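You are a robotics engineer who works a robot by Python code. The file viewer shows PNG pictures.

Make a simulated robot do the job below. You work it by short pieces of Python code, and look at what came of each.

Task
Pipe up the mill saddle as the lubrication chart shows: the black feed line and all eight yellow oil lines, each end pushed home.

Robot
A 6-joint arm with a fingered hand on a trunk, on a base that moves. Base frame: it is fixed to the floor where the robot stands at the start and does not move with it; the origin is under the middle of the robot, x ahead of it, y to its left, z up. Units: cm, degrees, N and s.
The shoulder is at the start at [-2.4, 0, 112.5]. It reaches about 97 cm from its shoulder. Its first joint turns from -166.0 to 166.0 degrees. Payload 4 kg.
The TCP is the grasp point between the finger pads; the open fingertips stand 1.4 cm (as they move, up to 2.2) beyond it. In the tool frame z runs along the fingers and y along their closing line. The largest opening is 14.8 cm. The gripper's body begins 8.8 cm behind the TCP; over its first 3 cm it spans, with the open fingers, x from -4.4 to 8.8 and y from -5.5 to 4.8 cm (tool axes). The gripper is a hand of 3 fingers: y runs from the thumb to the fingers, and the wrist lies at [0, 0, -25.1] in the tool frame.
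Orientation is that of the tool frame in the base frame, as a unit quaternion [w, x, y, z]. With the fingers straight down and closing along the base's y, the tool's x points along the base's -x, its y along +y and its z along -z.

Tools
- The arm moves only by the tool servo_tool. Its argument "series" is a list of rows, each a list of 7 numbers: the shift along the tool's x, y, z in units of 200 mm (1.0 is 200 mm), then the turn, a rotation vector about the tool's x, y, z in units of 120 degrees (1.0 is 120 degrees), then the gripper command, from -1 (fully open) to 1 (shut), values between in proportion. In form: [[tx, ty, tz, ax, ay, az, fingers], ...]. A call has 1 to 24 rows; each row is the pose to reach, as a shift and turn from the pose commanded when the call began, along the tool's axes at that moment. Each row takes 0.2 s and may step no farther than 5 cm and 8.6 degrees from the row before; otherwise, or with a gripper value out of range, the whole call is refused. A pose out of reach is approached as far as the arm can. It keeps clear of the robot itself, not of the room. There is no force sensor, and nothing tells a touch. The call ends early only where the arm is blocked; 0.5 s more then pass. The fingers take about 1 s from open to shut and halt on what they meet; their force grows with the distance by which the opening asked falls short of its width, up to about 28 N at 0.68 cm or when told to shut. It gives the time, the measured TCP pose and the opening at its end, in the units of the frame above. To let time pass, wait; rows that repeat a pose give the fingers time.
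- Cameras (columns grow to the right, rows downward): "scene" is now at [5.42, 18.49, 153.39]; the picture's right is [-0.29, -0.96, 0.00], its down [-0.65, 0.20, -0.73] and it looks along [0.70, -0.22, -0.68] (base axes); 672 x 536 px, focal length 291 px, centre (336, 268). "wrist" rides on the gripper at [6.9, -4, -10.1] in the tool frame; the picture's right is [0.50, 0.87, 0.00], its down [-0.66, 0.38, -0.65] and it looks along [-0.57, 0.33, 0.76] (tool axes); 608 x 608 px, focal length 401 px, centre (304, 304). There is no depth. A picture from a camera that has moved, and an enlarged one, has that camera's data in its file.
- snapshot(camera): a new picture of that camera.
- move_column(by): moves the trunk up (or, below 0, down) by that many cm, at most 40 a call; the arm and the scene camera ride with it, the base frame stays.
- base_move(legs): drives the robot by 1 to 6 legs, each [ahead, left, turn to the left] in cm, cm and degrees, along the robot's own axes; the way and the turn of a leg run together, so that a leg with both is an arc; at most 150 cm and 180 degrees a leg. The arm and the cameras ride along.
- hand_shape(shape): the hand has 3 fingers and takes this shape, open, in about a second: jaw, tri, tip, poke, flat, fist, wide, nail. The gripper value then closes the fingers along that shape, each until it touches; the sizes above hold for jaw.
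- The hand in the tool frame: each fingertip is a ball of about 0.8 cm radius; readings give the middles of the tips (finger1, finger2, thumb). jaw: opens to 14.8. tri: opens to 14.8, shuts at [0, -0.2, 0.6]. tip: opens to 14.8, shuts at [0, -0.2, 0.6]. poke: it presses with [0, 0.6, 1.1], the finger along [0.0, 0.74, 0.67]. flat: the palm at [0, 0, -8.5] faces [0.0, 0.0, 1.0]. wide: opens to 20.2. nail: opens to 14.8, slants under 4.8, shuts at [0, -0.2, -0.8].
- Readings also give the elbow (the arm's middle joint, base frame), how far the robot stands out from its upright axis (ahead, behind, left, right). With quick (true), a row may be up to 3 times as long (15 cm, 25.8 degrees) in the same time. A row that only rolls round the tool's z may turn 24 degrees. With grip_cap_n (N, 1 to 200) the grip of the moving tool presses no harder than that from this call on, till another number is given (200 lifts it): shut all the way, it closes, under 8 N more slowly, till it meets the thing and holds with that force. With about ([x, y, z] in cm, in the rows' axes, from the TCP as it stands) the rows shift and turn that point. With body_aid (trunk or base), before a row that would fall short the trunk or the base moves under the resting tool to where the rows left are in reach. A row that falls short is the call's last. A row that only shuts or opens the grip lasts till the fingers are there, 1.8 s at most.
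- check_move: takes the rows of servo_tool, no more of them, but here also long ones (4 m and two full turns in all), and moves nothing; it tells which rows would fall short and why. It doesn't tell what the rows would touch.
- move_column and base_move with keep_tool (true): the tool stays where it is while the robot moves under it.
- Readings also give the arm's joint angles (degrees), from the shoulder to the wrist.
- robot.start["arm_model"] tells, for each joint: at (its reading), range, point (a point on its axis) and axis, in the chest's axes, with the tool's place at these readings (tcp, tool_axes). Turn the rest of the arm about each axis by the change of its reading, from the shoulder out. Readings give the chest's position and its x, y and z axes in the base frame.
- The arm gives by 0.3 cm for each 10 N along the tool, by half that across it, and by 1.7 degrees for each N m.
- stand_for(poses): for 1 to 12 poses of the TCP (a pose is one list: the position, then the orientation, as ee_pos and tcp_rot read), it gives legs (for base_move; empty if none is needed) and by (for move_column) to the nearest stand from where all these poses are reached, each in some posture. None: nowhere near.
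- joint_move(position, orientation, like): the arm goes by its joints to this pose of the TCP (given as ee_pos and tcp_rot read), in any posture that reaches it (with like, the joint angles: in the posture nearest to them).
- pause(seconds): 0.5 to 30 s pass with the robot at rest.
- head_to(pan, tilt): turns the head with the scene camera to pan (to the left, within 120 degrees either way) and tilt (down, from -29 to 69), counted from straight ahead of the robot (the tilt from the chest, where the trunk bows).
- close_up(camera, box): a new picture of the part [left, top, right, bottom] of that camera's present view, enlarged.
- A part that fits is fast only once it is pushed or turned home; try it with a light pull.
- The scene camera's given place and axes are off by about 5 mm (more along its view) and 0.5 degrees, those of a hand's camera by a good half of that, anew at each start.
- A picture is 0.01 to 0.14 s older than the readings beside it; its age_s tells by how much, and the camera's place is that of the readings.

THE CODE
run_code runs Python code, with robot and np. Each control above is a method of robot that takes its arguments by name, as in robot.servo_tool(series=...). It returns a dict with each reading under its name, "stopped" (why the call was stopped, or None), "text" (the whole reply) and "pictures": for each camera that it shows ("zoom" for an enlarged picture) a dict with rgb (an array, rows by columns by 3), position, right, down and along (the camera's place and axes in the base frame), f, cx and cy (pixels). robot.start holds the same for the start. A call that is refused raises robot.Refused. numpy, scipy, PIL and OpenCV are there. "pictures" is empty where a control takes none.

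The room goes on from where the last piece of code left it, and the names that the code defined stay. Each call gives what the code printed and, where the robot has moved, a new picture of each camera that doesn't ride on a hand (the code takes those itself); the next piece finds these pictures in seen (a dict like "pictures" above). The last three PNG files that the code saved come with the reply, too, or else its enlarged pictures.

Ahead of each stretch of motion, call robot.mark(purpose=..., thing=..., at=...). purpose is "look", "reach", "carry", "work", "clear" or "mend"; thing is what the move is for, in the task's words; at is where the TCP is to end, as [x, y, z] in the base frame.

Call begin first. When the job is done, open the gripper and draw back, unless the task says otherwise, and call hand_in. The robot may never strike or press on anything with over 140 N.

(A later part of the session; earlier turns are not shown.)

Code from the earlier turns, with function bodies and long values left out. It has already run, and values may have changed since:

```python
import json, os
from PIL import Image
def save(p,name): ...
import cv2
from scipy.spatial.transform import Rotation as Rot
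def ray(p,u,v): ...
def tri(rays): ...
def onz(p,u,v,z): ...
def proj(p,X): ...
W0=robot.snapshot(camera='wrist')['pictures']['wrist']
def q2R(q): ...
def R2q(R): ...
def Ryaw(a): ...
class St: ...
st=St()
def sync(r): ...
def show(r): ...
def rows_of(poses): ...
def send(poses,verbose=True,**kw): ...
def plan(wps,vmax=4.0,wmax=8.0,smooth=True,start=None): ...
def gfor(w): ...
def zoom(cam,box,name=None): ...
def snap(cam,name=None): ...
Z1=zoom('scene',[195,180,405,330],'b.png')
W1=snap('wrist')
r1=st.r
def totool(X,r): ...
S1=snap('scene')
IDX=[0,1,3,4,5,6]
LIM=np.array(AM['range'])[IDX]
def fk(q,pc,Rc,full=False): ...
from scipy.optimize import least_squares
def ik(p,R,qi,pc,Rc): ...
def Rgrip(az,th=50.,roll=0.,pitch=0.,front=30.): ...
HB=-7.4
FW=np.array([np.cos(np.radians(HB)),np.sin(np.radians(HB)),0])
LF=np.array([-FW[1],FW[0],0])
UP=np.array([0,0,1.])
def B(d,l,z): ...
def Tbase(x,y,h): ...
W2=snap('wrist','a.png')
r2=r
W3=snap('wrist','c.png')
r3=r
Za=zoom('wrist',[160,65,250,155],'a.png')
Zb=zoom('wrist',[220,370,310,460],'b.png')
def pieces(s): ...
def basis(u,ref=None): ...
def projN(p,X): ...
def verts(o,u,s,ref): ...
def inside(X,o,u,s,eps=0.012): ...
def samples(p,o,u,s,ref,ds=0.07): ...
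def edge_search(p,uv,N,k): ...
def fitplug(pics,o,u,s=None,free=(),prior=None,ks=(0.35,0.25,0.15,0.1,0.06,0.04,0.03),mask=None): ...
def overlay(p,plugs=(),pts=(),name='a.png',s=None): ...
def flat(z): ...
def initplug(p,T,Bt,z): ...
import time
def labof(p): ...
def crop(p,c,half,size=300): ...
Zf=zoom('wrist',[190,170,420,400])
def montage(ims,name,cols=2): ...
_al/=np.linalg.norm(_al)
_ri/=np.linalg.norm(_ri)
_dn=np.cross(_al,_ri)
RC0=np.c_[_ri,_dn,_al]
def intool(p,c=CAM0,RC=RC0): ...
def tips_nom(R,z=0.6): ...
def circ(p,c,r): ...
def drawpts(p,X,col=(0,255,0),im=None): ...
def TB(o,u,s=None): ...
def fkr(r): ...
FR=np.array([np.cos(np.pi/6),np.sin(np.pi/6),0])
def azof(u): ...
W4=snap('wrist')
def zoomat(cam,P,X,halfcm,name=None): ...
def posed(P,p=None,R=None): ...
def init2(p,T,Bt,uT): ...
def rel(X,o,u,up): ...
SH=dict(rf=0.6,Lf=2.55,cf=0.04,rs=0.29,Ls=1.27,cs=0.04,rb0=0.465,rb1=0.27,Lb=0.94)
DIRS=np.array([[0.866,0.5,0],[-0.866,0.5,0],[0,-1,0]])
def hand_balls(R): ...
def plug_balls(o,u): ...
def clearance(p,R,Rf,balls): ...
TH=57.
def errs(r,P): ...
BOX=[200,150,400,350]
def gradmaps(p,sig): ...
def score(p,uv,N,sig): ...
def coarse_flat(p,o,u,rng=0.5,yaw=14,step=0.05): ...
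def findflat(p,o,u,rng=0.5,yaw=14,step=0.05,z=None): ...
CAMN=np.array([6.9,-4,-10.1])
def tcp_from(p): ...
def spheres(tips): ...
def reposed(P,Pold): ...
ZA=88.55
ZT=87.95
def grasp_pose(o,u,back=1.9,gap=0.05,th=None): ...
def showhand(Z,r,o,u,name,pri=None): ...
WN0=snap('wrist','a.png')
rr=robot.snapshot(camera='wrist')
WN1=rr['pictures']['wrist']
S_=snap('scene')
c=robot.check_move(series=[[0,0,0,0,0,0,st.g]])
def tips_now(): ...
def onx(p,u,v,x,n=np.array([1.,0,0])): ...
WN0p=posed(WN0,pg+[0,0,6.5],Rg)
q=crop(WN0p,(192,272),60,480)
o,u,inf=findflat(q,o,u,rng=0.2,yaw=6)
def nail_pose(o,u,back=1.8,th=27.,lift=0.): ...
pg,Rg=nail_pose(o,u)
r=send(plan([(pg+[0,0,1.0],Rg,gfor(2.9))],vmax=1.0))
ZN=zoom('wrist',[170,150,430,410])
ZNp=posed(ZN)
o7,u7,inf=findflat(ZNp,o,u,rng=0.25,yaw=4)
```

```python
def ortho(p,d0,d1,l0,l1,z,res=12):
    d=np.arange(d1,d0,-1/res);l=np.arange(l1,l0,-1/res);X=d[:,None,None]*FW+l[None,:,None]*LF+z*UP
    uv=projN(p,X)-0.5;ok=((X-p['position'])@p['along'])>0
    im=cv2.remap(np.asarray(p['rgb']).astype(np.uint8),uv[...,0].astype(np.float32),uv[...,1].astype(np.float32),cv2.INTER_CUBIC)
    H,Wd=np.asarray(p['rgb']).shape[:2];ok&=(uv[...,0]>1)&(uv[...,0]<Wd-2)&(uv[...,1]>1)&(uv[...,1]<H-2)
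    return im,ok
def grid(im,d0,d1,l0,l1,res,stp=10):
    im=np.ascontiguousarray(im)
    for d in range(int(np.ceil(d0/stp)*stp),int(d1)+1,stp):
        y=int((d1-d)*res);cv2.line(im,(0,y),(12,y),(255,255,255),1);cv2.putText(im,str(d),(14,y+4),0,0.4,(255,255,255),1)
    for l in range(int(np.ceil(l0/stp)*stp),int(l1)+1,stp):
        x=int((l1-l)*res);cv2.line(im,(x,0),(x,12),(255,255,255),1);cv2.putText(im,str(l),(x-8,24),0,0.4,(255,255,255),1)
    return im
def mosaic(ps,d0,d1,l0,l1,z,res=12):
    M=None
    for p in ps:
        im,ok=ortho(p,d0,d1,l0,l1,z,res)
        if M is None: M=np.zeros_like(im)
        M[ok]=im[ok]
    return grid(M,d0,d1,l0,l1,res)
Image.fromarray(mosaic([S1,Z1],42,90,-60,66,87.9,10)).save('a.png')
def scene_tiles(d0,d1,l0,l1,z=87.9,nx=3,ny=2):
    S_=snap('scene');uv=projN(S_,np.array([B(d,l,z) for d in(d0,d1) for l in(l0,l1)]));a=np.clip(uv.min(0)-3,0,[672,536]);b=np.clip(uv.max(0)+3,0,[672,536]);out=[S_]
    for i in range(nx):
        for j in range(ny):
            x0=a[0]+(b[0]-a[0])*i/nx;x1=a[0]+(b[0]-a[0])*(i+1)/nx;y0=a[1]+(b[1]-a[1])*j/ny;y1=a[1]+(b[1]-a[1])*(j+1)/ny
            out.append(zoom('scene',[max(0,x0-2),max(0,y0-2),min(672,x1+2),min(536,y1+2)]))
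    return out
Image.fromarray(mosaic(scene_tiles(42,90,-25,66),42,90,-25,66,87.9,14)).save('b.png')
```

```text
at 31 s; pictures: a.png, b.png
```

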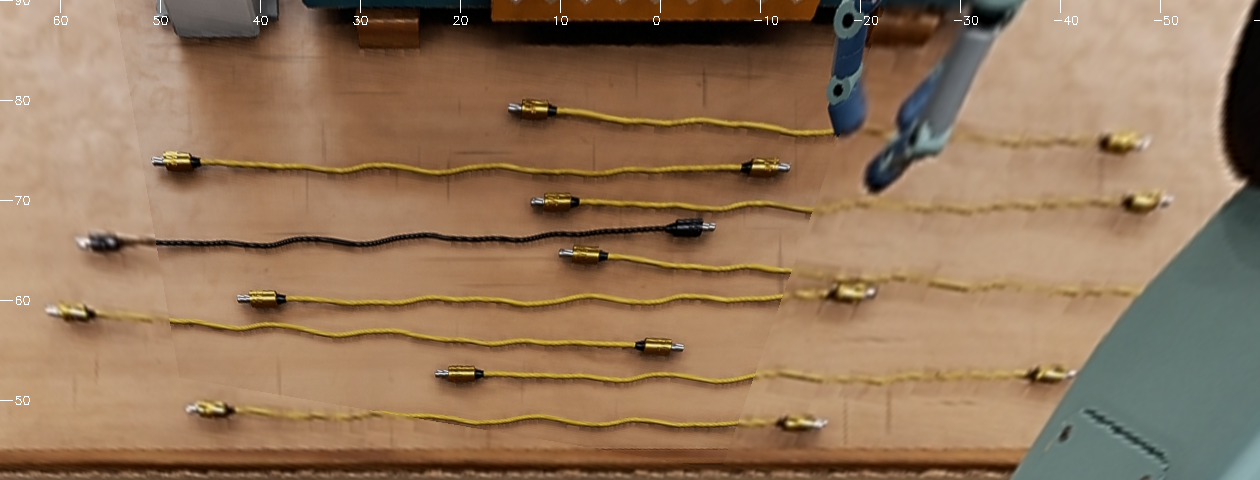

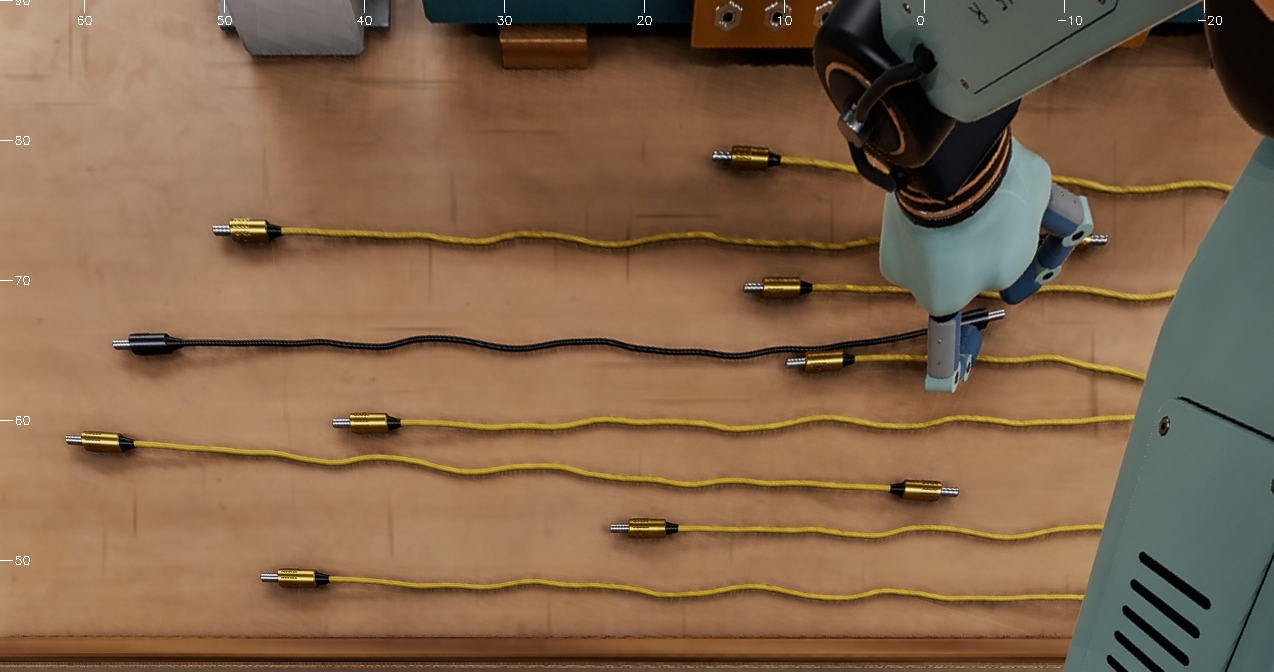

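```python
S_=snap('scene');SZ=zoomat('scene',S_,st.p+[0,0,2],7.5,'a.png')
WN2=snap('wrist');Zt=zoom('wrist',[338,150,608,420],'b.png');Zu=zoom('wrist',[0,150,270,420]);Zv=zoom('wrist',[224,300,384,520],'c.png')
print(Zv['f'],Zv['cx'],Zv['cy'],Zv['rgb'].shape)
print(proj(SZ,o7+u7*SH['Ls']))
```

```text
1109.3 304.0 11.1 (608, 608, 3)
[389.98 309.53]
at 31 s; pictures: a.png, b.png, c.png
```

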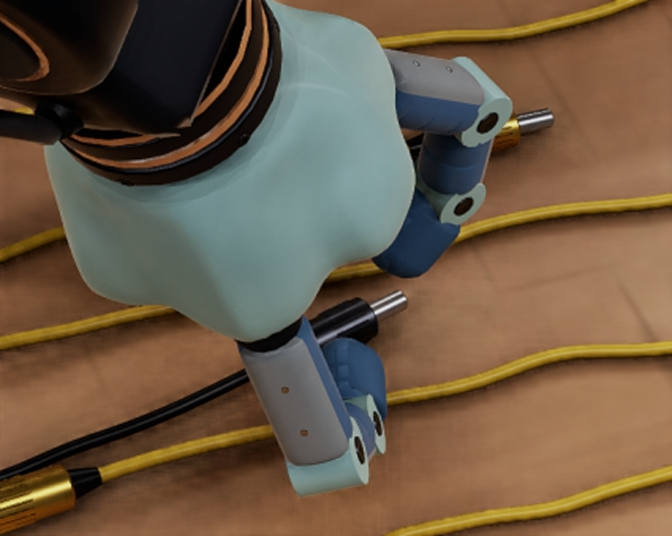

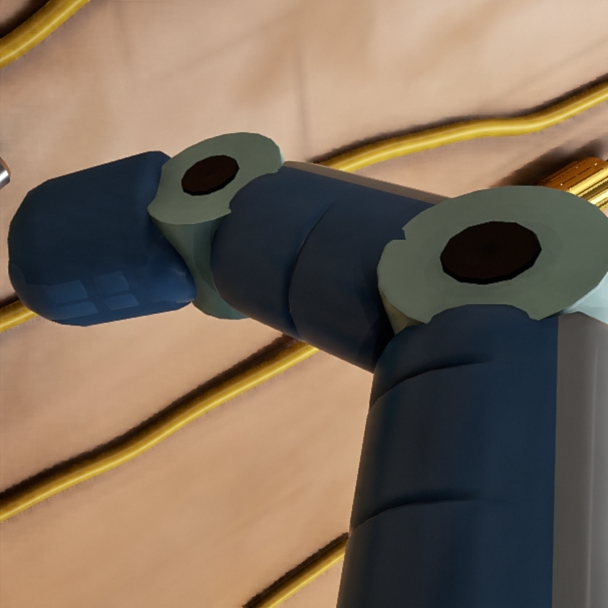

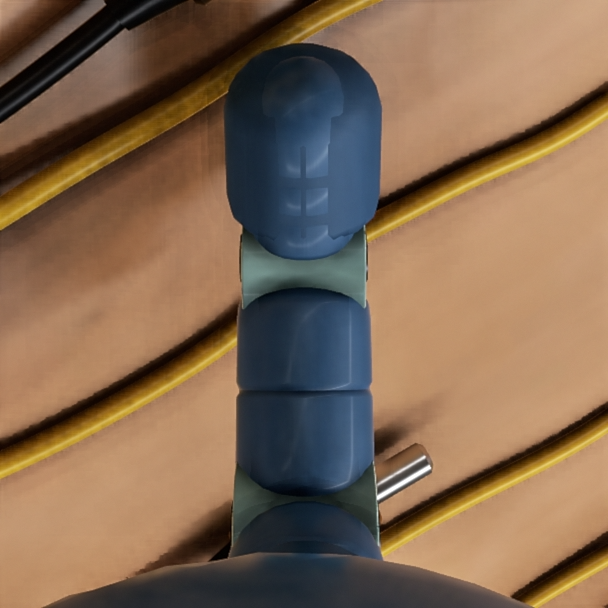

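```python
ptrue=st.p+np.array([-0.1,0.07,-0.04]);Rtrue=st.R
LAT=np.array([[-0.5,0.866,0],[0.5,0.866,0]])
tipuv=proj(ZNp,o7+u7*SH['Ls'])
def resid(x,pr=False):
    c=CAMN+x[0]*_al+x[1]*_dn+x[2]*_ri;rj,zj,rk,zk,hj,hk=x[3:9];dS=x[9:12];tip=x[12:15];dr=x[15]
    RC=Rot.from_rotvec(RC0@x[16:19],degrees=True).as_matrix()@RC0
    J=lambda i,r_,z_,h:DIRS[i]*(r_+(dr if i else 0))+[0,0,z_]+LAT[i]*h
    w=lambda P,X:proj(intool(P,c,RC),X)
    s=lambda X:proj(SZ,ptrue+Rtrue.apply(X)+dS)
    R=[(w(Zt,J(0,rj,zj,-hj))-[210,174])/2,(w(Zt,J(0,rk,zk,-hk))-[491,251])/3,(w(Zv,J(1,rj,zj,-hj))-[239.5,261])/[1,3],(w(Zv,J(1,rj,zj,hj))-[368.5,263])/[1,3],
       [(w(Zv,J(1,rk,zk,-hk))[0]-230)/1.5,(w(Zv,J(1,rk,zk,hk))[0]-381)/1.5],
       (s(J(0,rj,zj,hj))-[464,207])/1.5,(s(J(0,rk,zk,hk))-[488,123])/1.5,(s(J(1,rj,zj,hj))-[378.5,425])/1.5,(s(J(1,rk,zk,hk))-[361,450])/1.5,(s(tip)-[402.5,299.5])/1.5,(w(ZN,tip)-tipuv)/2,
       x[:3]/0.3,dS/0.8,[dr/0.05],x[16:19]/0.2]
    if pr: print([np.round(r_,1).tolist() for r_ in R])
    return np.concatenate(R)
x0=np.r_[0,0,0,4.3,-1.3,6,-4.1,.8,.9,0,0,0,st.R.inv().apply(o7+u7*SH['Ls']-st.p),0,0,0,0]
sol=least_squares(resid,x0);resid(sol.x,True);print(sol.x);print(np.sqrt(np.diag(np.linalg.inv(sol.jac.T@sol.jac))))
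print('tip world',ptrue+Rtrue.apply(sol.x[12:15]))
o9,u9,_,inf=fitplug([ZNp],o7,u7,prior=lambda o,u:np.array([u[2]/0.003]),ks=(0.05,0.03));print(o9,inf,np.linalg.norm(o9+u9*SH['Ls']-ZNp['position']),np.linalg.norm(sol.x[12:15]-(CAMN+RC0@sol.x[[2,1,0]])))
```

```text
[[-0.5, -0.7], [0.1, 0.3], [0.6, 0.7], [0.3, 0.0], [-0.5, -0.5], [0.0, -0.2], [0.7, 0.6], [-0.2, -0.4], [-0.5, -0.0], [-0.1, 0.1], [0.1, -0.0], [-0.9, -0.7, -0.0], [0.2, -0.3, 0.8], [-0.0], [-0.1, 0.5, 0.1]]
[-0.26 -0.21 -0.01  4.34 -0.88  6.1  -3.84  0.89  0.97  0.18 -0.23  0.6   1.35  0.71  3.04 -0.   -0.03  0.09  0.02]
[0.22 0.23 0.05 0.06 0.35 0.08 0.33 0.01 0.02 0.44 0.28 0.58 0.04 0.03 0.38 0.04 0.19 0.19 0.14]
tip world [ 65.68 -13.66  88.01]
[ 65.64 -12.13  88.58] {'n': 200, 'good': 79, 'rms': 0.006214031531630961} 14.802097760790318 15.228185230763355
at 31 s; pictures: none, as the robot has not moved
```

```python
CAM0=CAMN+0.25*np.array([0.866,-0.5,0])+np.array([0,0,-0.2])
VIEWS=[]
def keep(P,r,tag):
    est=np.mean([np.array(r['ee_pos']),tcp_from(P)[0],fkr(r)[0]],0);Re=Rot.concatenate([q2R(r['tcp_rot']),tcp_from(P)[1],fkr(r)[1]]).mean()
    VIEWS.append(dict(tag=tag,P=P,cmd=st.p.copy(),R=st.R,est=est,Re=Re));return VIEWS[-1]
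keep(WN2,st.r,'N2')
def chest(): return np.array(st.r['chest position']),np.array(st.r['chest axes']).T
def simulate(ps,every=3):
    q=np.array(st.r['joint angles'])[IDX];pc,Rc=chest();mx=0
    for k,(p,R,g) in enumerate(ps):
        qn,e=ik(p,R,q,pc,Rc);mx=max(mx,abs(qn-q).max());q=qn
        bad=(q<LIM[:,0]+3).any() or (q>LIM[:,1]-3).any() or e>0.05
        if bad or (every and (k%every==0 or k==len(ps)-1)): print(k,np.round(q),round(e,2),'BAD' if bad else '')
    print('rows',len(ps),'max joint step',round(mx,1))
def frompinch(c,R): return np.array(c)-R.apply(-0.8*FR+[0,0,0.8])
mid=B(69,22,101)
ps=plan([(st.p+[0,0,5],st.R,st.g),(B(68,6,101),Rgrip(HB-45,45),gfor(8)),(mid,Rgrip(HB,57),-1)])
simulate(ps)
```

```text
0 [ -6.  29. 108. 135. -41.  -2.] 0.0 
3 [-13.  22. 113. 122. -43.   1.] 0.0 
6 [-21.  19. 120. 101. -43.  10.] 0.0 
9 [-27.  18. 126.  74. -40.  23.] 0.0 
12 [-29.  19. 130.  48. -39.  35.] 0.0 
13 [-29.  19. 130.  45. -40.  36.] 0.0 
rows 14 max joint step 9.9
at 31 s; pictures: none, as the robot has not moved
```

```python
robot.mark(purpose='reach',thing='black feed line, left end',at=[71.0,45.0,90.0])
r=send(ps,grip_cap_n=30)
r=robot.hand_shape(shape='jaw');st.g=-1.;st.r=r;show(r)
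WP=snap('wrist','a.png');vP=keep(WP,r,'P');print(vP['est']-st.p)
```

```text
t 34.4 pos [71.24, 12.93, 100.91] w 14.77 tips [[7.06, 4.08, 0.55], [-7.06, 4.14, 0.63], [0.02, -8.21, 0.58]] j [-29.3, 19.3, 0.0, 129.9, 44.8, -39.7, 36.6] stop None
  err [-0.02  0.   -0.09] [-0.01  0.1  -0.04]
t 35.3 pos [71.23, 12.93, 100.91] w 14.77 tips [[7.06, 4.08, 0.55], [-7.06, 4.14, 0.63], [0.02, -8.21, 0.58]] j [-29.3, 19.3, 0.0, 129.9, 44.8, -39.7, 36.6] stop None
[-0.07 -0.06 -0.04]
at 35 s; pictures: scene, a.png
```

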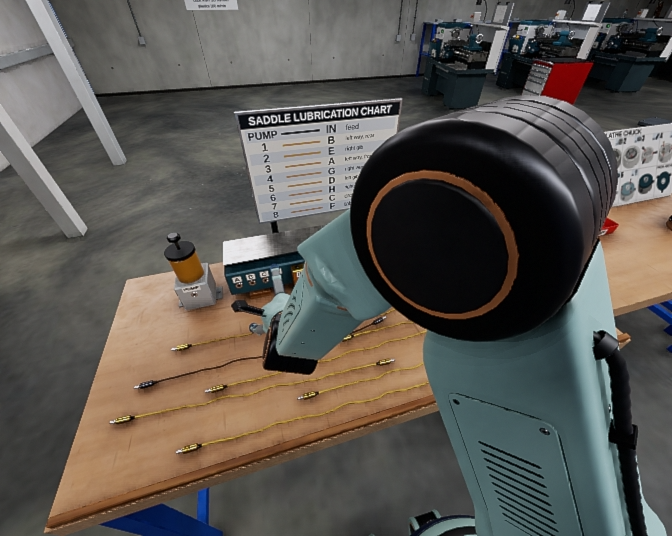

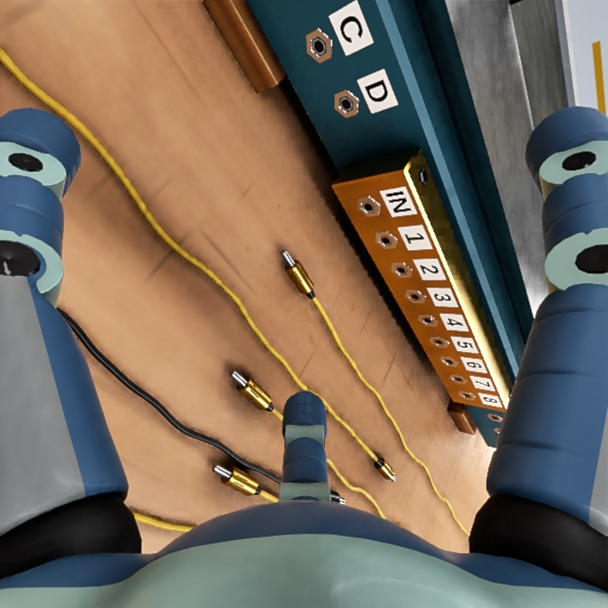

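```python
vP['Z']={}
for n,b in dict(CD=[275,15,395,135],IN=[335,180,455,300],m=[385,280,525,420],L9L=[262,238,332,308],L7L=[218,355,288,425],L8R=[360,444,410,494],L5L=[205,448,270,513]).items():
    vP['Z'][n]=zoom('wrist',b)
save(vP['Z']['CD'],'a.png');save(vP['Z']['IN'],'b.png');save(vP['Z']['m'],'c.png')
```

```text
at 35 s; pictures: a.png, b.png, c.png
```

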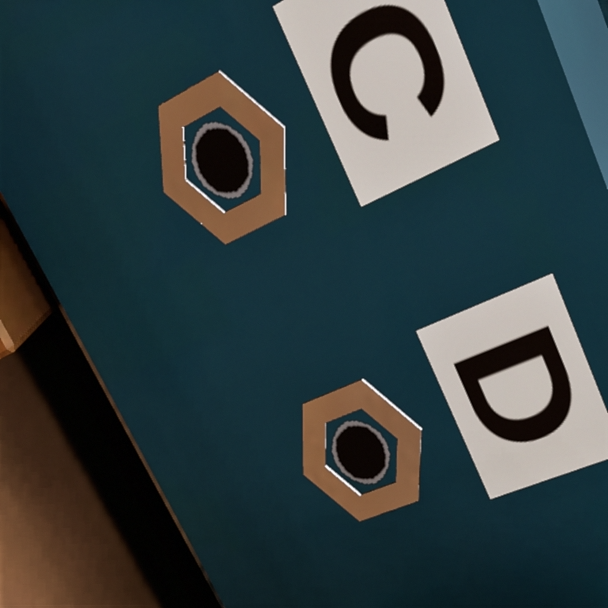

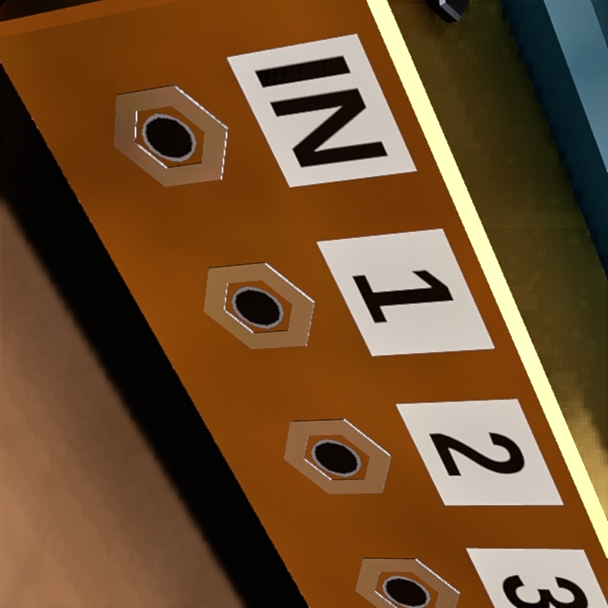

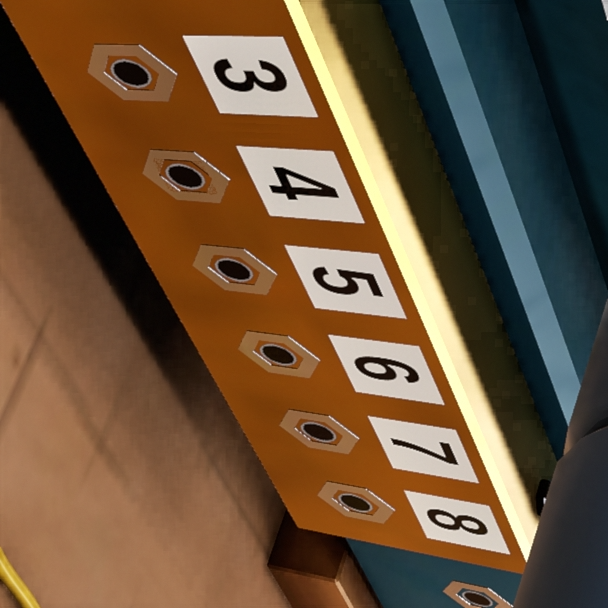

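```python
st.p=st.p+np.array([-0.08,-0.02,-0.04])
ZA=88.35;ZT=87.75
SPH=np.array([0.2,0,1.0])  # visual tip ball: radial offset, -, z
def spheres(tips): return np.array(tips,float)+DIRS*0.2+[0,0,0.42]
def grasp_pose(o,u,back=2.0,gap=0.0,th=None):
    R=Rgrip(azof(u),th or TH);c=np.array(o)-np.array(u)*back;c[2]=ZT+1.0+gap
    return c-R.apply(-0.885*FR+[0,0,1.0]),R
o=np.array([71.28,47.35,ZA]);u=np.array([0.14,0.99,0])
pg,Rg=grasp_pose(o,u)
ps=plan([(pg+B(-1,-6,8),Rgrip(azof(u)-12,57),gfor(3.4)),(pg+[0,0,2.0],Rg,gfor(2.7))]);simulate(ps)
robot.mark(purpose='reach',thing='black feed line, left end',at=pg.tolist())
r=send(ps)
WL=snap('wrist','a.png');vL=keep(WL,r,'L');print(vL['est']-st.p)
ZL=zoom('wrist',[170,150,370,350]);ZLp=posed(ZL)
o7,u7,inf=findflat(ZLp,o,u,rng=0.7,yaw=8,step=0.07);print(o7,u7,inf);overlay(ZLp,[(o7,u7)],name='b.png')
```

```text
0 [-29.  19. 130.  40. -39.  39.] 0.0 
3 [-28.  21. 130.   7. -35.  53.] 0.0 
6 [-27.  25. 123. -31. -33.  71.] 0.0 
9 [-28.  32. 110. -69. -36.  93.] 0.0 
12 [-30.  47.  90. -89. -42. 105.] 0.0 
13 [-30.  49.  87. -92. -43. 107.] 0.0 
rows 14 max joint step 12.9
t 38.6 pos [71.1, 44.92, 91.91] w 2.51 tips [[0.94, 0.43, 0.08], [-0.96, 0.59, 0.08], [-0.07, -1.33, 0.19]] j [-29.9, 48.7, 0.0, 87.2, -91.9, -43.0, 107.1] stop None
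  err [ 0.15 -0.1  -0.13] [-0.17  0.24  0.03]
[ 0.09 -0.17 -0.06]
[71.51 48.   88.35] [0.11 0.99 0.  ] {'n': 182, 'good': 46, 'rms': 0.006218634901598141, 'score': 0.159}
at 39 s; pictures: scene, a.png, b.png
```

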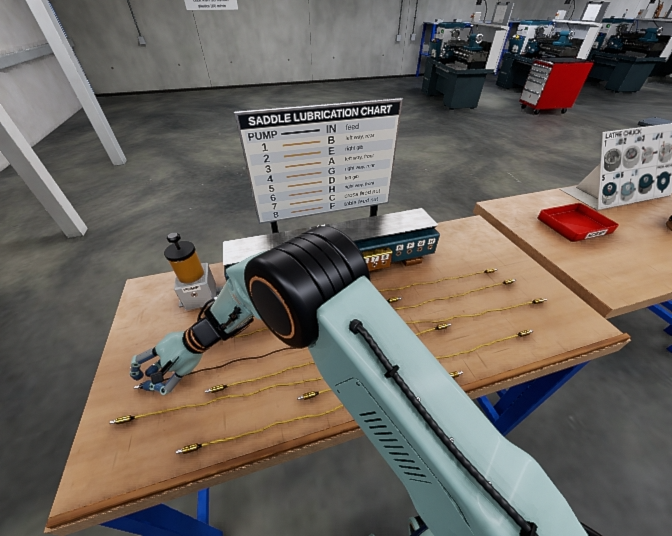

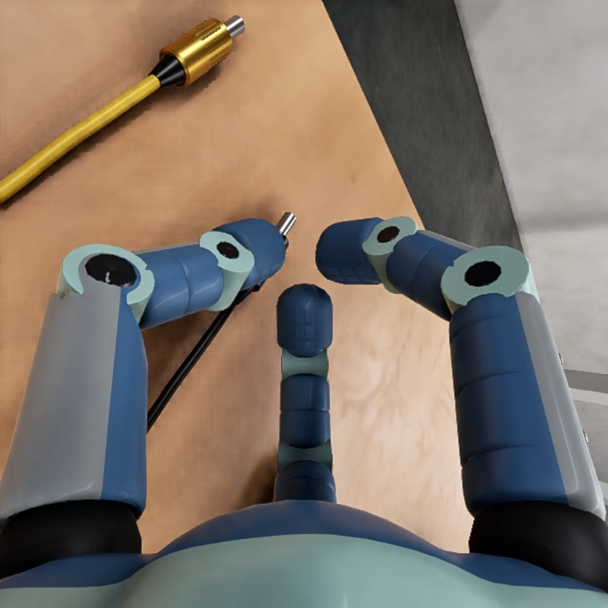

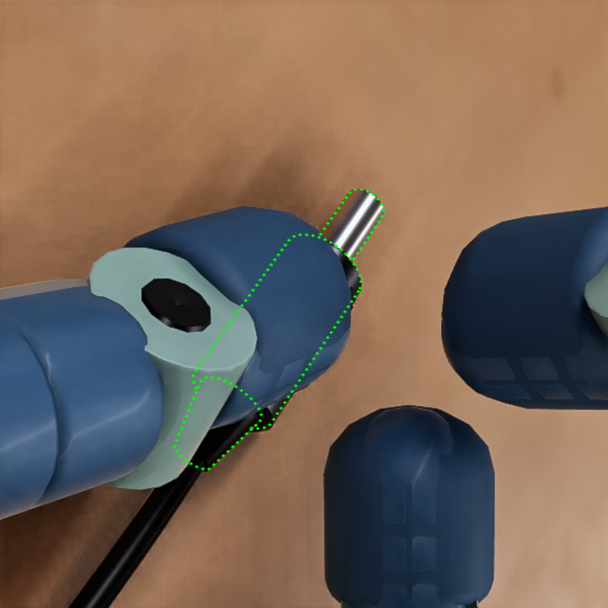

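```python
print(r['text']);time.sleep(2.0);print(tips_now());print([round((1-g)*7.4,2) for _,_,g in ps])
zoom('wrist',[170,150,430,410],'a.png');S_=snap('scene');SZL=zoomat('scene',S_,st.p+[0,-3,0],9,'b.png')
```

```text
t: 38.6
ee_pos: [71.1, 44.92, 91.91]
tcp_rot: [-0.21, 0.493, 0.729, 0.427]
width: 2.51
shape: jaw
fingertips: [[0.94, 0.43, 0.08], [-0.96, 0.59, 0.08], [-0.07, -1.33, 0.19]]
joint angles: [-29.9, 48.7, 0.0, 87.2, -91.9, -43.0, 107.1]
elbow: [46.61, 13.08, 130.51]
joints allow a turn about the tool's z of: [60.0, -280.0]
trunk travel left (down, up): [-27.5, 4.2]
robot x, y, heading: [18.4, 1.33, -7.1]
stands out: [52.9, 27.8, 51.6, 26.0]
chest position: [12.69, 1.89, 113.0]
chest axes: [[0.984, -0.1192, -0.1322], [0.1202, 0.9927, 0.0], [0.1313, -0.0159, 0.9912]]
head pan, tilt: [-17.1, 42.7]
[[ 0.88  0.58  0.03]
 [-0.9   0.62  0.09]
 [-0.02 -1.21  0.21]]
[14.24, 13.13, 12.02, 10.9, 9.79, 8.68, 7.56, 6.45, 5.34, 4.22, 3.32, 3.01, 2.79, 2.7]
at 39 s; pictures: scene, a.png, b.png
```

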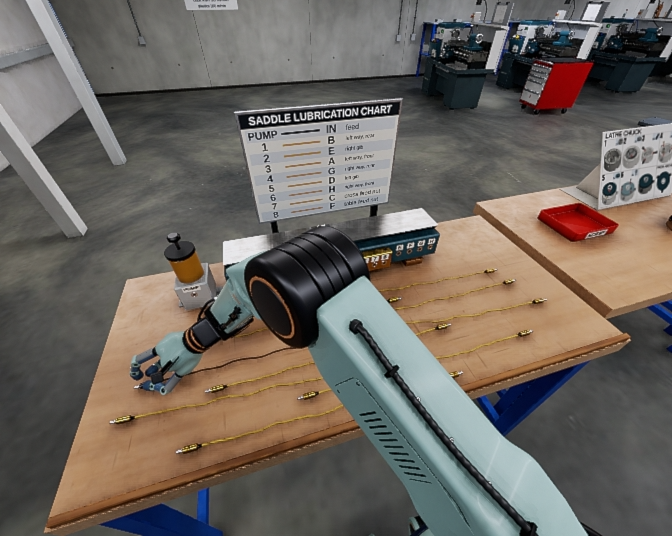

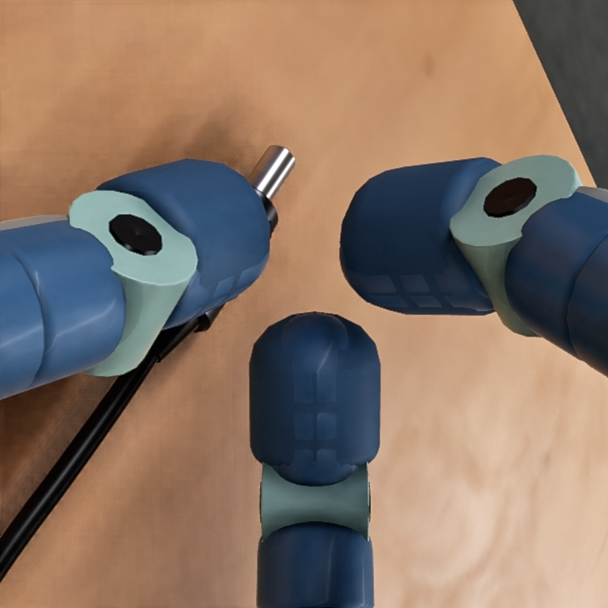

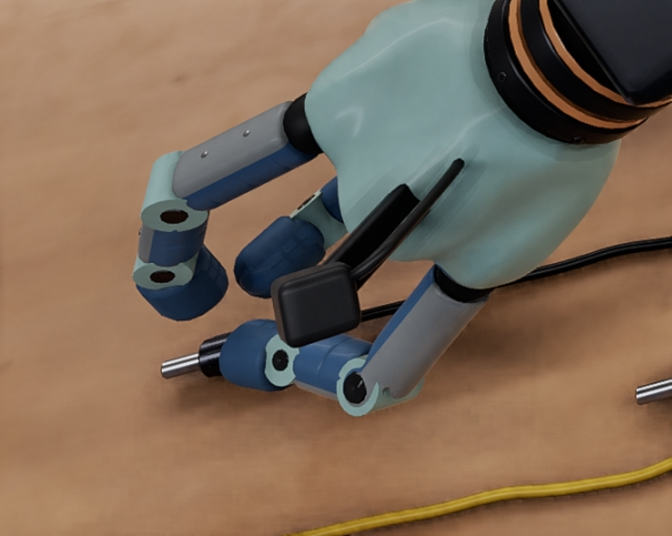

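```python
ZA1=zoom('wrist',[170,150,430,410]);ZA2=zoom('wrist',[40,200,260,420],'a.png');ZA3=zoom('wrist',[348,200,568,420],'b.png');SZ2=zoomat('scene',S_,st.p+[0,-1,0.5],5.5,'c.png')
print(SZ2['f'])
```

```text
3126.1
at 39 s; pictures: a.png, b.png, c.png
```

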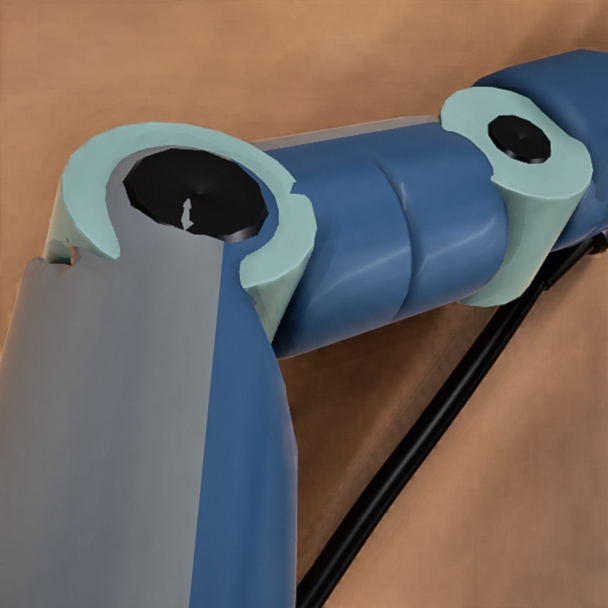

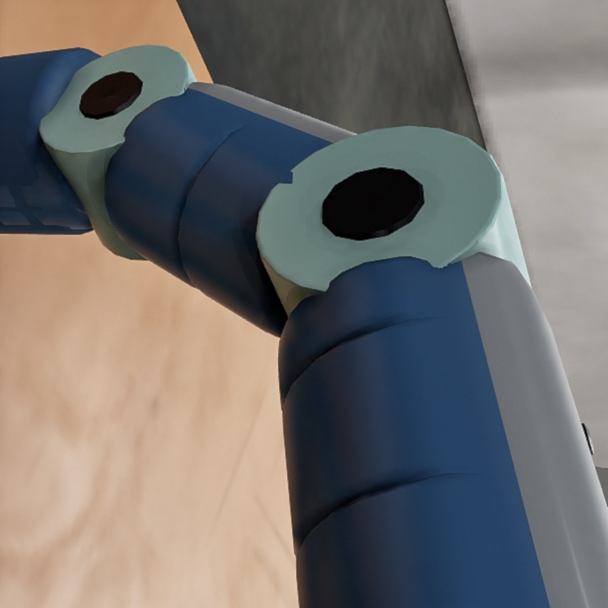

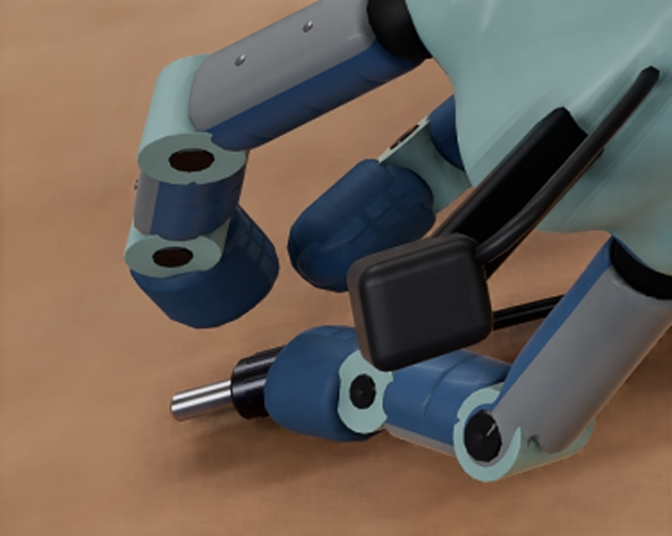

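```python
vL['Z']={'L3L':zoom('wrist',[140,0,260,120])}
def mkview(P,est,Re,tag): return dict(tag=tag,P=P,est=np.array(est),Re=Re)
def estof(P,r): return np.mean([np.array(r['ee_pos']),tcp_from(P)[0],fkr(r)[0]],0),Rot.concatenate([q2R(r['tcp_rot']),tcp_from(P)[1],fkr(r)[1]]).mean()
PV={'W0':estof(W0,robot.start),'W1':estof(W1,r1),'W2':estof(W2,r2),'W3':estof(W3,r3),'W4':tcp_from(W4),'N0':(np.array([65.38,-10.145,96.43])*.6+.4*tcp_from(WN0)[0],tcp_from(WN0)[1]),
    'N1':(np.array([65.36,-10.21,93.07])*.5+.5*tcp_from(WN1)[0],tcp_from(WN1)[1]),'N2':(VIEWS[0]['est'],VIEWS[0]['Re']),'P':(vP['est'],vP['Re']),'L':(vL['est'],vL['Re'])}
PL={'L8R':(B(72.0,-11,ZA),-LF),}
ims=[];OB=[]
def obsplug(vn,P,n,T,Bt,native=True):
    Pp=posed(P,*PV[vn]);c=(np.array(T)+Bt)/2;L=np.linalg.norm(np.array(T)-Bt)
    q=crop(Pp,c,L*0.72+3,260)
    a=onz(Pp,*T,ZA);b=onz(Pp,*Bt,ZA);u=(a-b)/np.linalg.norm(a-b);o=(a+b)/2+u*((SH['Lf']+SH['Lb']-SH['Ls'])/2)
    o,u,inf=findflat(q,o,u,rng=0.3,yaw=6)
    o,u,_,inf=fitplug([q],o,u,prior=lambda o,u:np.array([u[2]/0.003,(o[2]-ZA)/0.05]),ks=(0.08,0.05))
    ims.append(overlay(q,[(o,u)],name=None));T3,B3=TB(o,u)
    OB.append((vn,n,P,proj(Pp,T3),proj(Pp,B3),max(0.35,P['f']/401*0.2)));print(vn,n,o,u,inf['good'])
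obsplug('W3',Za,'L8R',(470,168),(103,485))
obsplug('N0',WN0,'L8R',(269,90),(207,116))
obsplug('N1',WN1,'L8R',(314,68),(253,94))
obsplug('N0',WN0,'L3R',(282,450),(222,516))
obsplug('W3',Zb,'L3R',(436,135),(163,495))
obsplug('W2',W2,'L3R',(148,177),(66,222))
obsplug('N0',WN0,'L4R',(397,224),(369,252))
obsplug('W4',W4,'L4R',(468,141),(441,183))
obsplug('W1',W1,'L4R',(296,259),(324,219))
obsplug('N1',WN1,'L1R',(449,390),(423,432))
obsplug('W1',W1,'L1R',(177,139),(203,76))
obsplug('W2',W2,'L1R',(346,171),(308,202))
k=608/50;obsplug('P',vP['Z']['L8R'],'L8R',((395-360)*k,(480-444)*k),((377-360)*k,(458-444)*k))
k=608/70;obsplug('P',vP['Z']['L9L'],'L9L',((284-262)*k,(251-238)*k),((313-262)*k,(297-238)*k))
obsplug('P',vP['Z']['L7L'],'L7L',((234-218)*k,(373-355)*k),((273-218)*k,(410-355)*k))
k=608/120;obsplug('L',vL['Z']['L3L'],'L3L',((239-140)*k,22*k),((156-140)*k,80*k))
obsplug('W0',W0,'L3L',(377,389),(356,374))
montage(ims,'a.png',5)
```

```text
W3 L8R [ 70.12 -20.19  88.27] [-0.13 -0.99 -0.  ] 112
N0 L8R [ 70.22 -20.16  88.5 ] [-0.14 -0.99 -0.  ] 67
N1 L8R [ 70.2  -20.26  88.51] [-0.13 -0.99 -0.  ] 71
N0 L3R [54.04 -7.68 88.41] [-0.15 -0.99 -0.  ] 65
W3 L3R [53.93 -7.64 88.28] [-0.15 -0.99  0.  ] 100
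W2 L3R [53.88 -7.47 88.5 ] [-0.22 -0.98  0.  ] 76
N0 L4R [ 56.84 -26.99  88.42] [-0.14 -0.99 -0.  ] 55
W4 L4R [ 56.82 -26.92  88.38] [-0.13 -0.99 -0.  ] 80
W1 L4R [ 56.56 -26.46  88.35] [-0.13 -0.99  0.  ] 55
N1 L1R [ 44.46 -20.66  88.35] [-0.14 -0.99  0.  ] 67
W1 L1R [ 44.58 -19.91  88.33] [-0.15 -0.99 -0.  ] 81
W2 L1R [ 44.75 -20.26  88.36] [-0.16 -0.99  0.  ] 49
P L8R [ 70.39 -20.01  88.38] [-0.13 -0.99 -0.01] 85
P L9L [79.25  4.2  88.48] [0.19 0.98 0.  ] 79
P L7L [69.94  3.15 88.49] [ 0.12  0.99 -0.  ] 92
L L3L [65.19 51.9  88.35] [ 0.19  0.98 -0.  ] 89
W0 L3L [64.85 51.22 88.3 ] [ 0.16  0.99 -0.  ] 35
at 39 s; pictures: a.png
```

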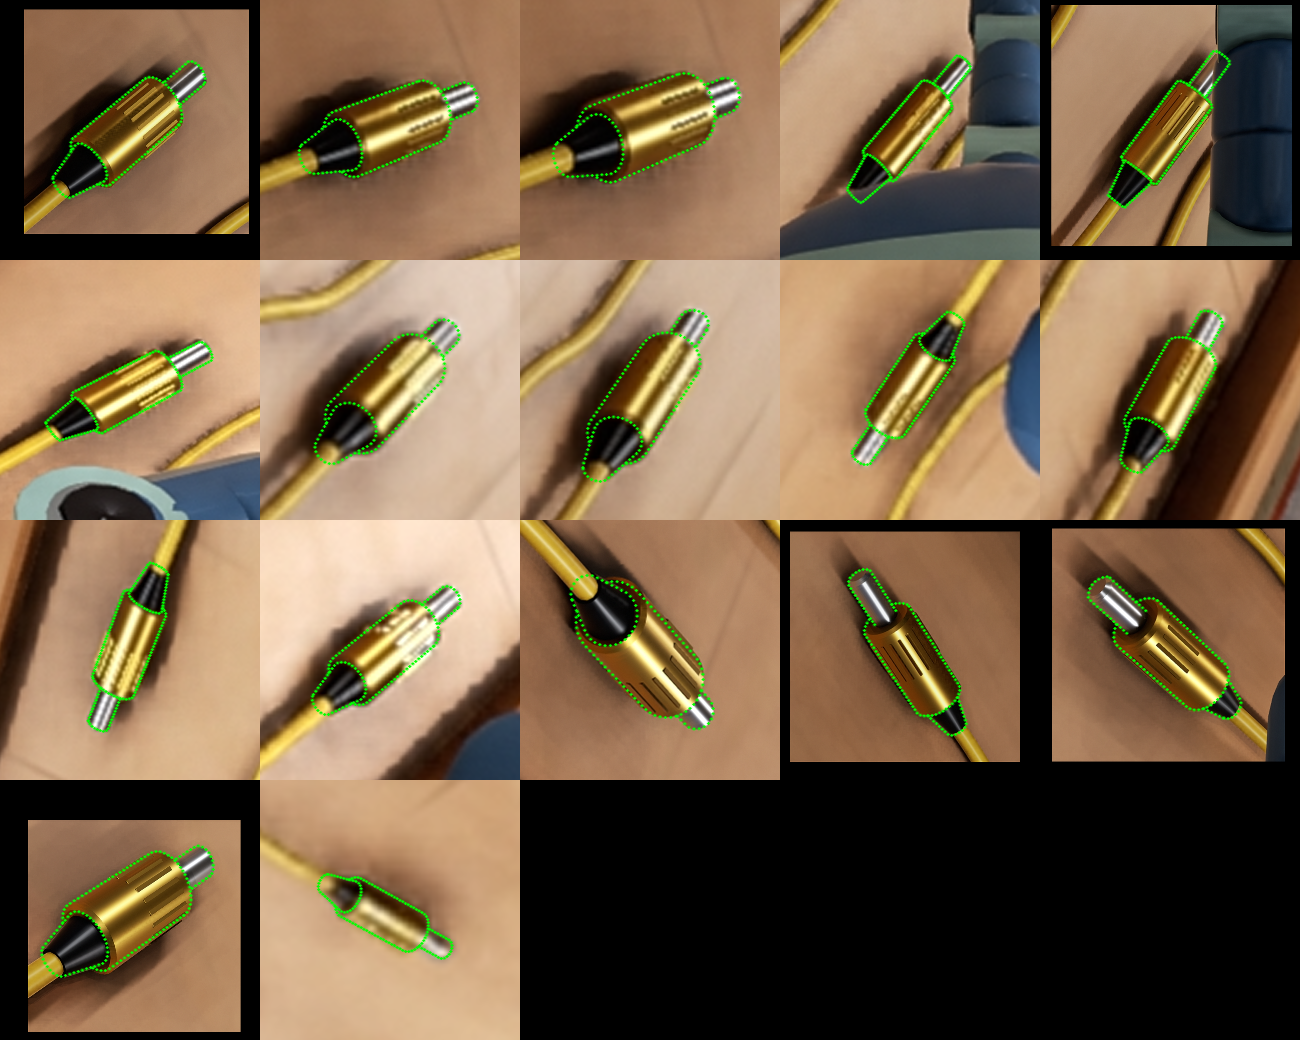

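```python
vn_=list(PV);pn_=sorted(set(o_[1] for o_ in OB))
init={}
for vn,n,P,T,Bt,sg in OB:
    Pp=posed(P,*PV[vn]);a=onz(Pp,*T,ZA);b=onz(Pp,*Bt,ZA);init[n]=np.r_[(a+b)[:2]/2,np.radians(azof(a-b))]
LAT=np.array([[-0.5,0.866,0],[0.5,0.866,0],[1,0,0]])
LTOT=SH['Ls']+SH['Lf']+SH['Lb']
def BA(x,pr=False):
    c=CAMN+x[:3];RC=Rot.from_rotvec(x[3:6],degrees=True).as_matrix()@RC0;za=x[6];Lk=LTOT*x[7];R=[x[:3]/0.35,x[3:6]/0.25,[(x[7]-1)/0.05]]
    k=8;pose={}
    odo=x[k:k+3];k+=3;R.append(odo/[.1,.1,.1])
    for vn in vn_:
        p,Rr=PV[vn];p=p+x[k:k+3];Rr=Rot.from_rotvec(x[k+3:k+6],degrees=True)*Rr;R+=[x[k:k+3]/0.06,x[k+3:k+6]/0.08];k+=6
        if vn in('W0','W1','W2'):
            Ro=Rot.from_euler('z',odo[2],degrees=True);p=Ro.apply(p)+[odo[0],odo[1],0];Rr=Ro*Rr
        pose[vn]=(p,Rr)
    pl={}
    for n in pn_: pl[n]=x[k:k+3];k+=3
    w=lambda P,X:proj(intool(P,c,RC),X)
    for vn,n,P,T,Bt,sg in OB:
        cx,cy,a=pl[n];u=np.array([np.cos(a),np.sin(a),0]);m=np.array([cx,cy,za]);p,Rr=pose[vn]
        e=np.r_[w(P,Rr.inv().apply(m+u*Lk/2-p))-T,w(P,Rr.inv().apply(m-u*Lk/2-p))-Bt]/sg;R.append(e)
        if pr: print(vn,n,np.round(e,1))
    hj,hk,hjt,hkt=x[k:k+4];k+=4
    # set 1 (nail view)
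    rj,zj,rk,zk=x[k:k+4];dS=x[k+4:k+7];tip=x[k+7:k+10];dr=x[k+10];k+=11
    J=lambda i,r_,z_,h:DIRS[i]*r_+[0,0,z_]+LAT[i]*h
    p,Rr=pose['N2'];s=lambda X:proj(SZ,p+Rr.apply(X)+dS)
    R1=[(w(Zt,J(0,rj,zj,-hj))-[210,174])/2,(w(Zt,J(0,rk,zk,-hk))-[491,251])/3,(w(Zv,J(1,rj+dr,zj,-hj))-[239.5,261])/[1,3],(w(Zv,J(1,rj+dr,zj,hj))-[368.5,263])/[1,3],
       [(w(Zv,J(1,rk+dr,zk,-hk))[0]-230)/1.5,(w(Zv,J(1,rk+dr,zk,hk))[0]-381)/1.5],
       (s(J(0,rj,zj,hj))-[464,207])/1.5,(s(J(0,rk,zk,hk))-[488,123])/1.5,(s(J(1,rj+dr,zj,hj))-[378.5,425])/1.5,(s(J(1,rk+dr,zk,hk))-[361,450])/1.5,(s(tip)-[402.5,299.5])/1.5,(w(ZN,tip)-tipuv)/2,
       dS/0.8,[dr/0.05,((p+Rr.apply(tip))[2]-za)/0.03]]
    # set 2
    f1=x[k:k+4];th=x[k+4:k+8];dS=x[k+8:k+11];tip=x[k+11:k+14];k+=14
    p,Rr=pose['L'];s=lambda X:proj(SZ2,p+Rr.apply(X)+dS)
    R2=[(w(ZA3,J(0,*f1[:2],-hj))-[111,94])/2,(w(ZA3,J(0,*f1[2:],-hk))-[373,202])/3,(w(ZA2,J(2,*th[:2],hjt))-[520,138])/2,(w(ZA2,J(2,*th[2:],hkt))-[197,193])/4,(w(ZA1,tip)-[281,155])/2,
        (s(J(0,*f1[:2],-hj))-[173,257])/1.5,(s(J(0,*f1[2:],-hk))-[191,160])/1.5,(s(J(2,*th[:2],hjt))-[362,391])/1.5,(s(J(2,*th[2:],hkt))-[483,436])/2,(s(J(1,*f1[:2],hj))-[404,137])/4,(s(tip)-[173,406])/1.5,
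        dS/0.8,[((p+Rr.apply(tip))[2]-za)/0.03,(hjt-hj)/0.1,(hkt-hk)/0.15]]
    if pr: print([np.round(r_,1).tolist() for r_ in R1]);print([np.round(r_,1).tolist() for r_ in R2])
    return np.concatenate(R+R1+R2)
x0=np.r_[np.zeros(6),ZA,1,np.zeros(3+6*len(vn_)),np.concatenate([init[n] for n in pn_]),.85,.95,.85,.95,4.3,-1,6,-4,0,0,0,1.35,.7,3,0,2.6,-1,5,-3.6,2.6,-1,5,-3.6,0,0,0,1,1,4]
sol=least_squares(BA,x0);BA(sol.x,True);sd=np.sqrt(np.diag(np.linalg.inv(sol.jac.T@sol.jac)))
print('cam',sol.x[:3],sd[:3],'rot',sol.x[3:6],sd[3:6],'ZA',sol.x[6],sd[6],'scale',round(sol.x[7],3),round(sd[7],3),'odo',sol.x[8:11],'cost',sol.cost,len(sol.fun)-len(x0));print(sol.x[-29:])
```

```text
W3 L8R [-0.  -0.5 -0.   0.3]
N0 L8R [-0.8 -0.6  0.9  0.6]
N1 L8R [ 0.2  0.8 -0.1 -0.3]
N0 L3R [ 2.1  2.6 -1.3 -1.7]
W3 L3R [ 2.9  2.5 -2.6 -2.1]
W2 L3R [-3.3 -4.3  2.6  3. ]
N0 L4R [-0.7 -0.7 -0.4 -0.1]
W4 L4R [-0.2  0.   0.4  0.1]
W1 L4R [-0.9 -0.5 -0.1 -0. ]
N1 L1R [ 0.1 -0.5 -0.6 -0. ]
W1 L1R [-0.5 -0.1  1.   0.5]
W2 L1R [-0.3 -0.1  0.8  1.3]
P L8R [ 0.3  1.1 -0.3 -1.4]
P L9L [ 0.1  0.1 -0.1 -0.1]
P L7L [ 0.2  0.1 -0.2 -0.1]
L L3L [ 0.6 -0.4 -0.4  0.4]
W0 L3L [-1.   0.9  1.1 -0.2]
[[-0.5, -0.8], [0.2, 0.1], [0.5, 0.9], [-0.0, 0.1], [0.1, -0.3], [-0.2, -0.2], [0.1, 0.6], [0.2, -0.3], [-0.1, -0.1], [0.1, -0.0], [-0.1, -0.0], [-0.4, -0.1, 1.1], [-0.4, 0.0]]
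[[-0.2, 0.1], [0.3, -0.4], [-0.2, -0.1], [-0.1, 0.1], [0.5, 0.3], [-0.2, -0.3], [0.5, 0.3], [-0.2, -0.3], [-0.1, -0.0], [-0.3, -0.6], [0.2, 0.5], [-0.2, -0.2, 0.5], [0.0, -0.2, -0.1]]
cam [ 0.16 -0.12 -0.6 ] [0.04 0.03 0.09] rot [-0.25  0.12  0.01] [0.08 0.09 0.09] ZA 88.68503977194325 0.07122533911403786 scale 1.0 0.003 odo [ 0.06 -0.06 -0.04] cost 66.21164414996474 72
[ 0.87  0.95  0.85  0.93  4.28 -1.57  6.01 -4.49 -0.33 -0.11  0.88  1.34  0.7   2.27 -0.02  3.19 -1.03  4.81 -4.02  2.87 -1.53  5.08 -4.05 -0.14 -0.18  0.4
 -0.66 -0.26  5.09]
at 39 s; pictures: none, as the robot has not moved
```

```python
OB=[o_ for o_ in OB if not(o_[0]=='W2' and o_[1]=='L3R')]
sol=least_squares(BA,sol.x);print('cam',sol.x[:3],'rot',sol.x[3:6],'ZA',sol.x[6],'scale',round(sol.x[7],3),'cost',sol.cost,len(sol.fun)-len(x0))
CAM0=CAMN+sol.x[:3];RCC=Rot.from_rotvec(sol.x[3:6],degrees=True).as_matrix()@RC0;ZA=float(sol.x[6]);ZT=ZA-0.6
def posed(P,p=None,R=None):
    p=st.p if p is None else p;R=st.R if R is None else R
    q={k:v for k,v in P.items()};q['position']=p+R.apply(CAM0);q['right'],q['down'],q['along']=(R.as_matrix()@RCC).T;return q
def intool(p,c=None,RC=None):
    q=dict(p);q['position']=np.array(CAM0 if c is None else c);q['right'],q['down'],q['along']=(RCC if RC is None else RC).T;return q
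# ball through outline points of the free fingers (Zf: opening 3.15)
Zft=intool(Zf)
pts={2:[(100,94),(145,99),(178,122),(198,160),(203,195),(195,230),(172,252)],0:[(470,89),(437,95),(413,113),(400,150),(400,190),(415,230),(450,254)],1:[(232,400),(235,370),(262,346),(300,339),(340,346),(366,368),(371,400)]}
def rs(x):
    R=[]
    for i,pp in pts.items():
        c=DIRS[i]*x[0]+[0,0,x[1]]
        for uv in pp:
            o_,d=ray(Zft,*uv);R.append(np.linalg.norm(np.cross(c-o_,d))-x[2])
    return np.array(R)
s_=least_squares(rs,[2.5,.5,1.]);print(s_.x,np.round(s_.fun,2))
def spheres(tips): return np.array(tips,float)+DIRS*(s_.x[0]-2.35)+[0,0,s_.x[1]-0.57]
ZLp=posed(ZA1);o7,u7,inf=findflat(ZLp,[71.4,47.5,ZA],[0.12,0.99,0],rng=0.6,yaw=4,step=0.06);print(o7,u7,inf);overlay(ZLp,[(o7,u7)],name='a.png')
```

```text
cam [ 0.17 -0.1  -0.56] rot [-0.19  0.03  0.03] ZA 88.64492615925367 scale 0.997 cost 17.898179526902943 68
[2.58 0.56 1.05] [-0.03 -0.05 -0.05 -0.06 -0.01  0.06  0.05  0.02  0.09  0.11  0.02 -0.03 -0.02 -0.05 -0.04  0.05 -0.   -0.07 -0.    0.05 -0.03]
[71.47 47.6  88.65] [0.11 0.99 0.  ] {'n': 181, 'good': 46, 'rms': 0.005210867945200234, 'score': 0.226}
at 39 s; pictures: a.png
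```

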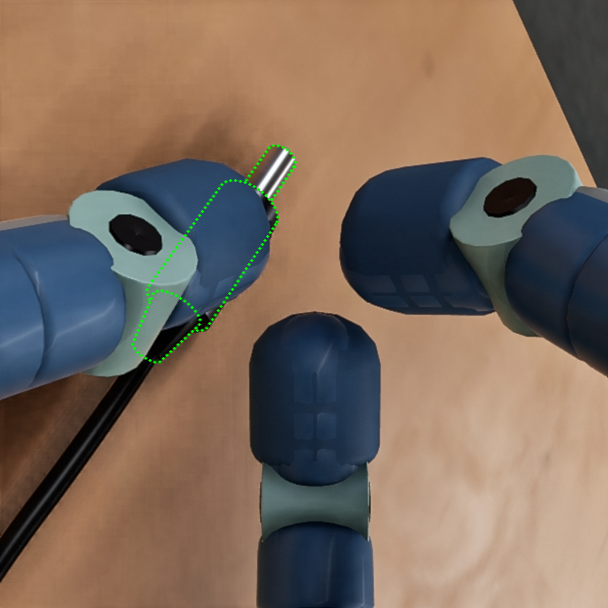

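```python
def spheres(tips): return np.array(tips,float)+DIRS*0.23
def grasp_pose(o,u,back=1.9,pre=0.1,th=None):
    R=Rgrip(azof(u),th or TH);c=np.array(o)-np.array(u)*back;c[2]=ZT+0.8-pre
    return c-R.apply(-0.8*FR+[0,0,0.57]),R
pg,Rg=grasp_pose(o7,u7);print(pg)
robot.mark(purpose='reach',thing='black feed line, left end',at=pg.tolist())
r=send([(pg+[0,0,1.5],Rg,gfor(3.3)),(pg+[0,0,0.9],Rg,gfor(3.3)),(pg+[0,0,0.6],Rg,gfor(2.7))],grip_cap_n=5)
Z7=zoom('wrist',BOX);print(errs(r,Z7))
def showhand(Z,r,o,u,name,rng=0.25,yaw=4):
    Zp=posed(Z);X=st.p+st.R.apply(spheres(r['fingertips']))
    o,u,inf=findflat(Zp,o,u,rng=rng,yaw=yaw)
    print(o,u,azof(u),inf)
    print(rel(st.p+st.R.apply(r['fingertips']),o,u,UP).tolist().__repr__()[:0],rel(st.p+st.R.apply(r['fingertips']),o,u,UP),np.linalg.norm(np.array(r['fingertips'])[:,:2],axis=1))
    im=overlay(Zp,[(o,u)],name=None);Image.fromarray(drawpts(Zp,np.concatenate([circ(Zp,c,1.03) for c in X]),(255,0,0),im)).save(name)
    return o,u
o8,u8=showhand(Z7,r,o7,u7,'a.png')
zoomat('scene',snap('scene'),st.p+[0,-1,0],5.5,'b.png');
```

```text
[71.26 45.67 89.73]
t 39.7 pos [71.39, 45.64, 90.34] w 2.89 tips [[1.86, 1.06, 0.54], [-1.76, 1.01, 0.51], [-0.02, -2.12, 0.58]] j [-29.9, 51.7, 0.0, 84.0, -93.1, -43.9, 107.3] stop None
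  err [ 0.13 -0.03  0.01] [ 0.05  0.18 -0.33]
[ 0.12 -0.22  0.06]
[71.42 47.67 88.65] [ 0.1   0.99 -0.  ] 84.097845539711 {'n': 181, 'good': 83, 'rms': 0.007526312915002828, 'score': 0.364}
 [[-0.38 -0.05  3.18]
 [-2.14 -1.8   0.55]
 [-2.08  1.78  0.46]] [2.14 2.03 2.12]
at 40 s; pictures: scene, a.png, b.png
```

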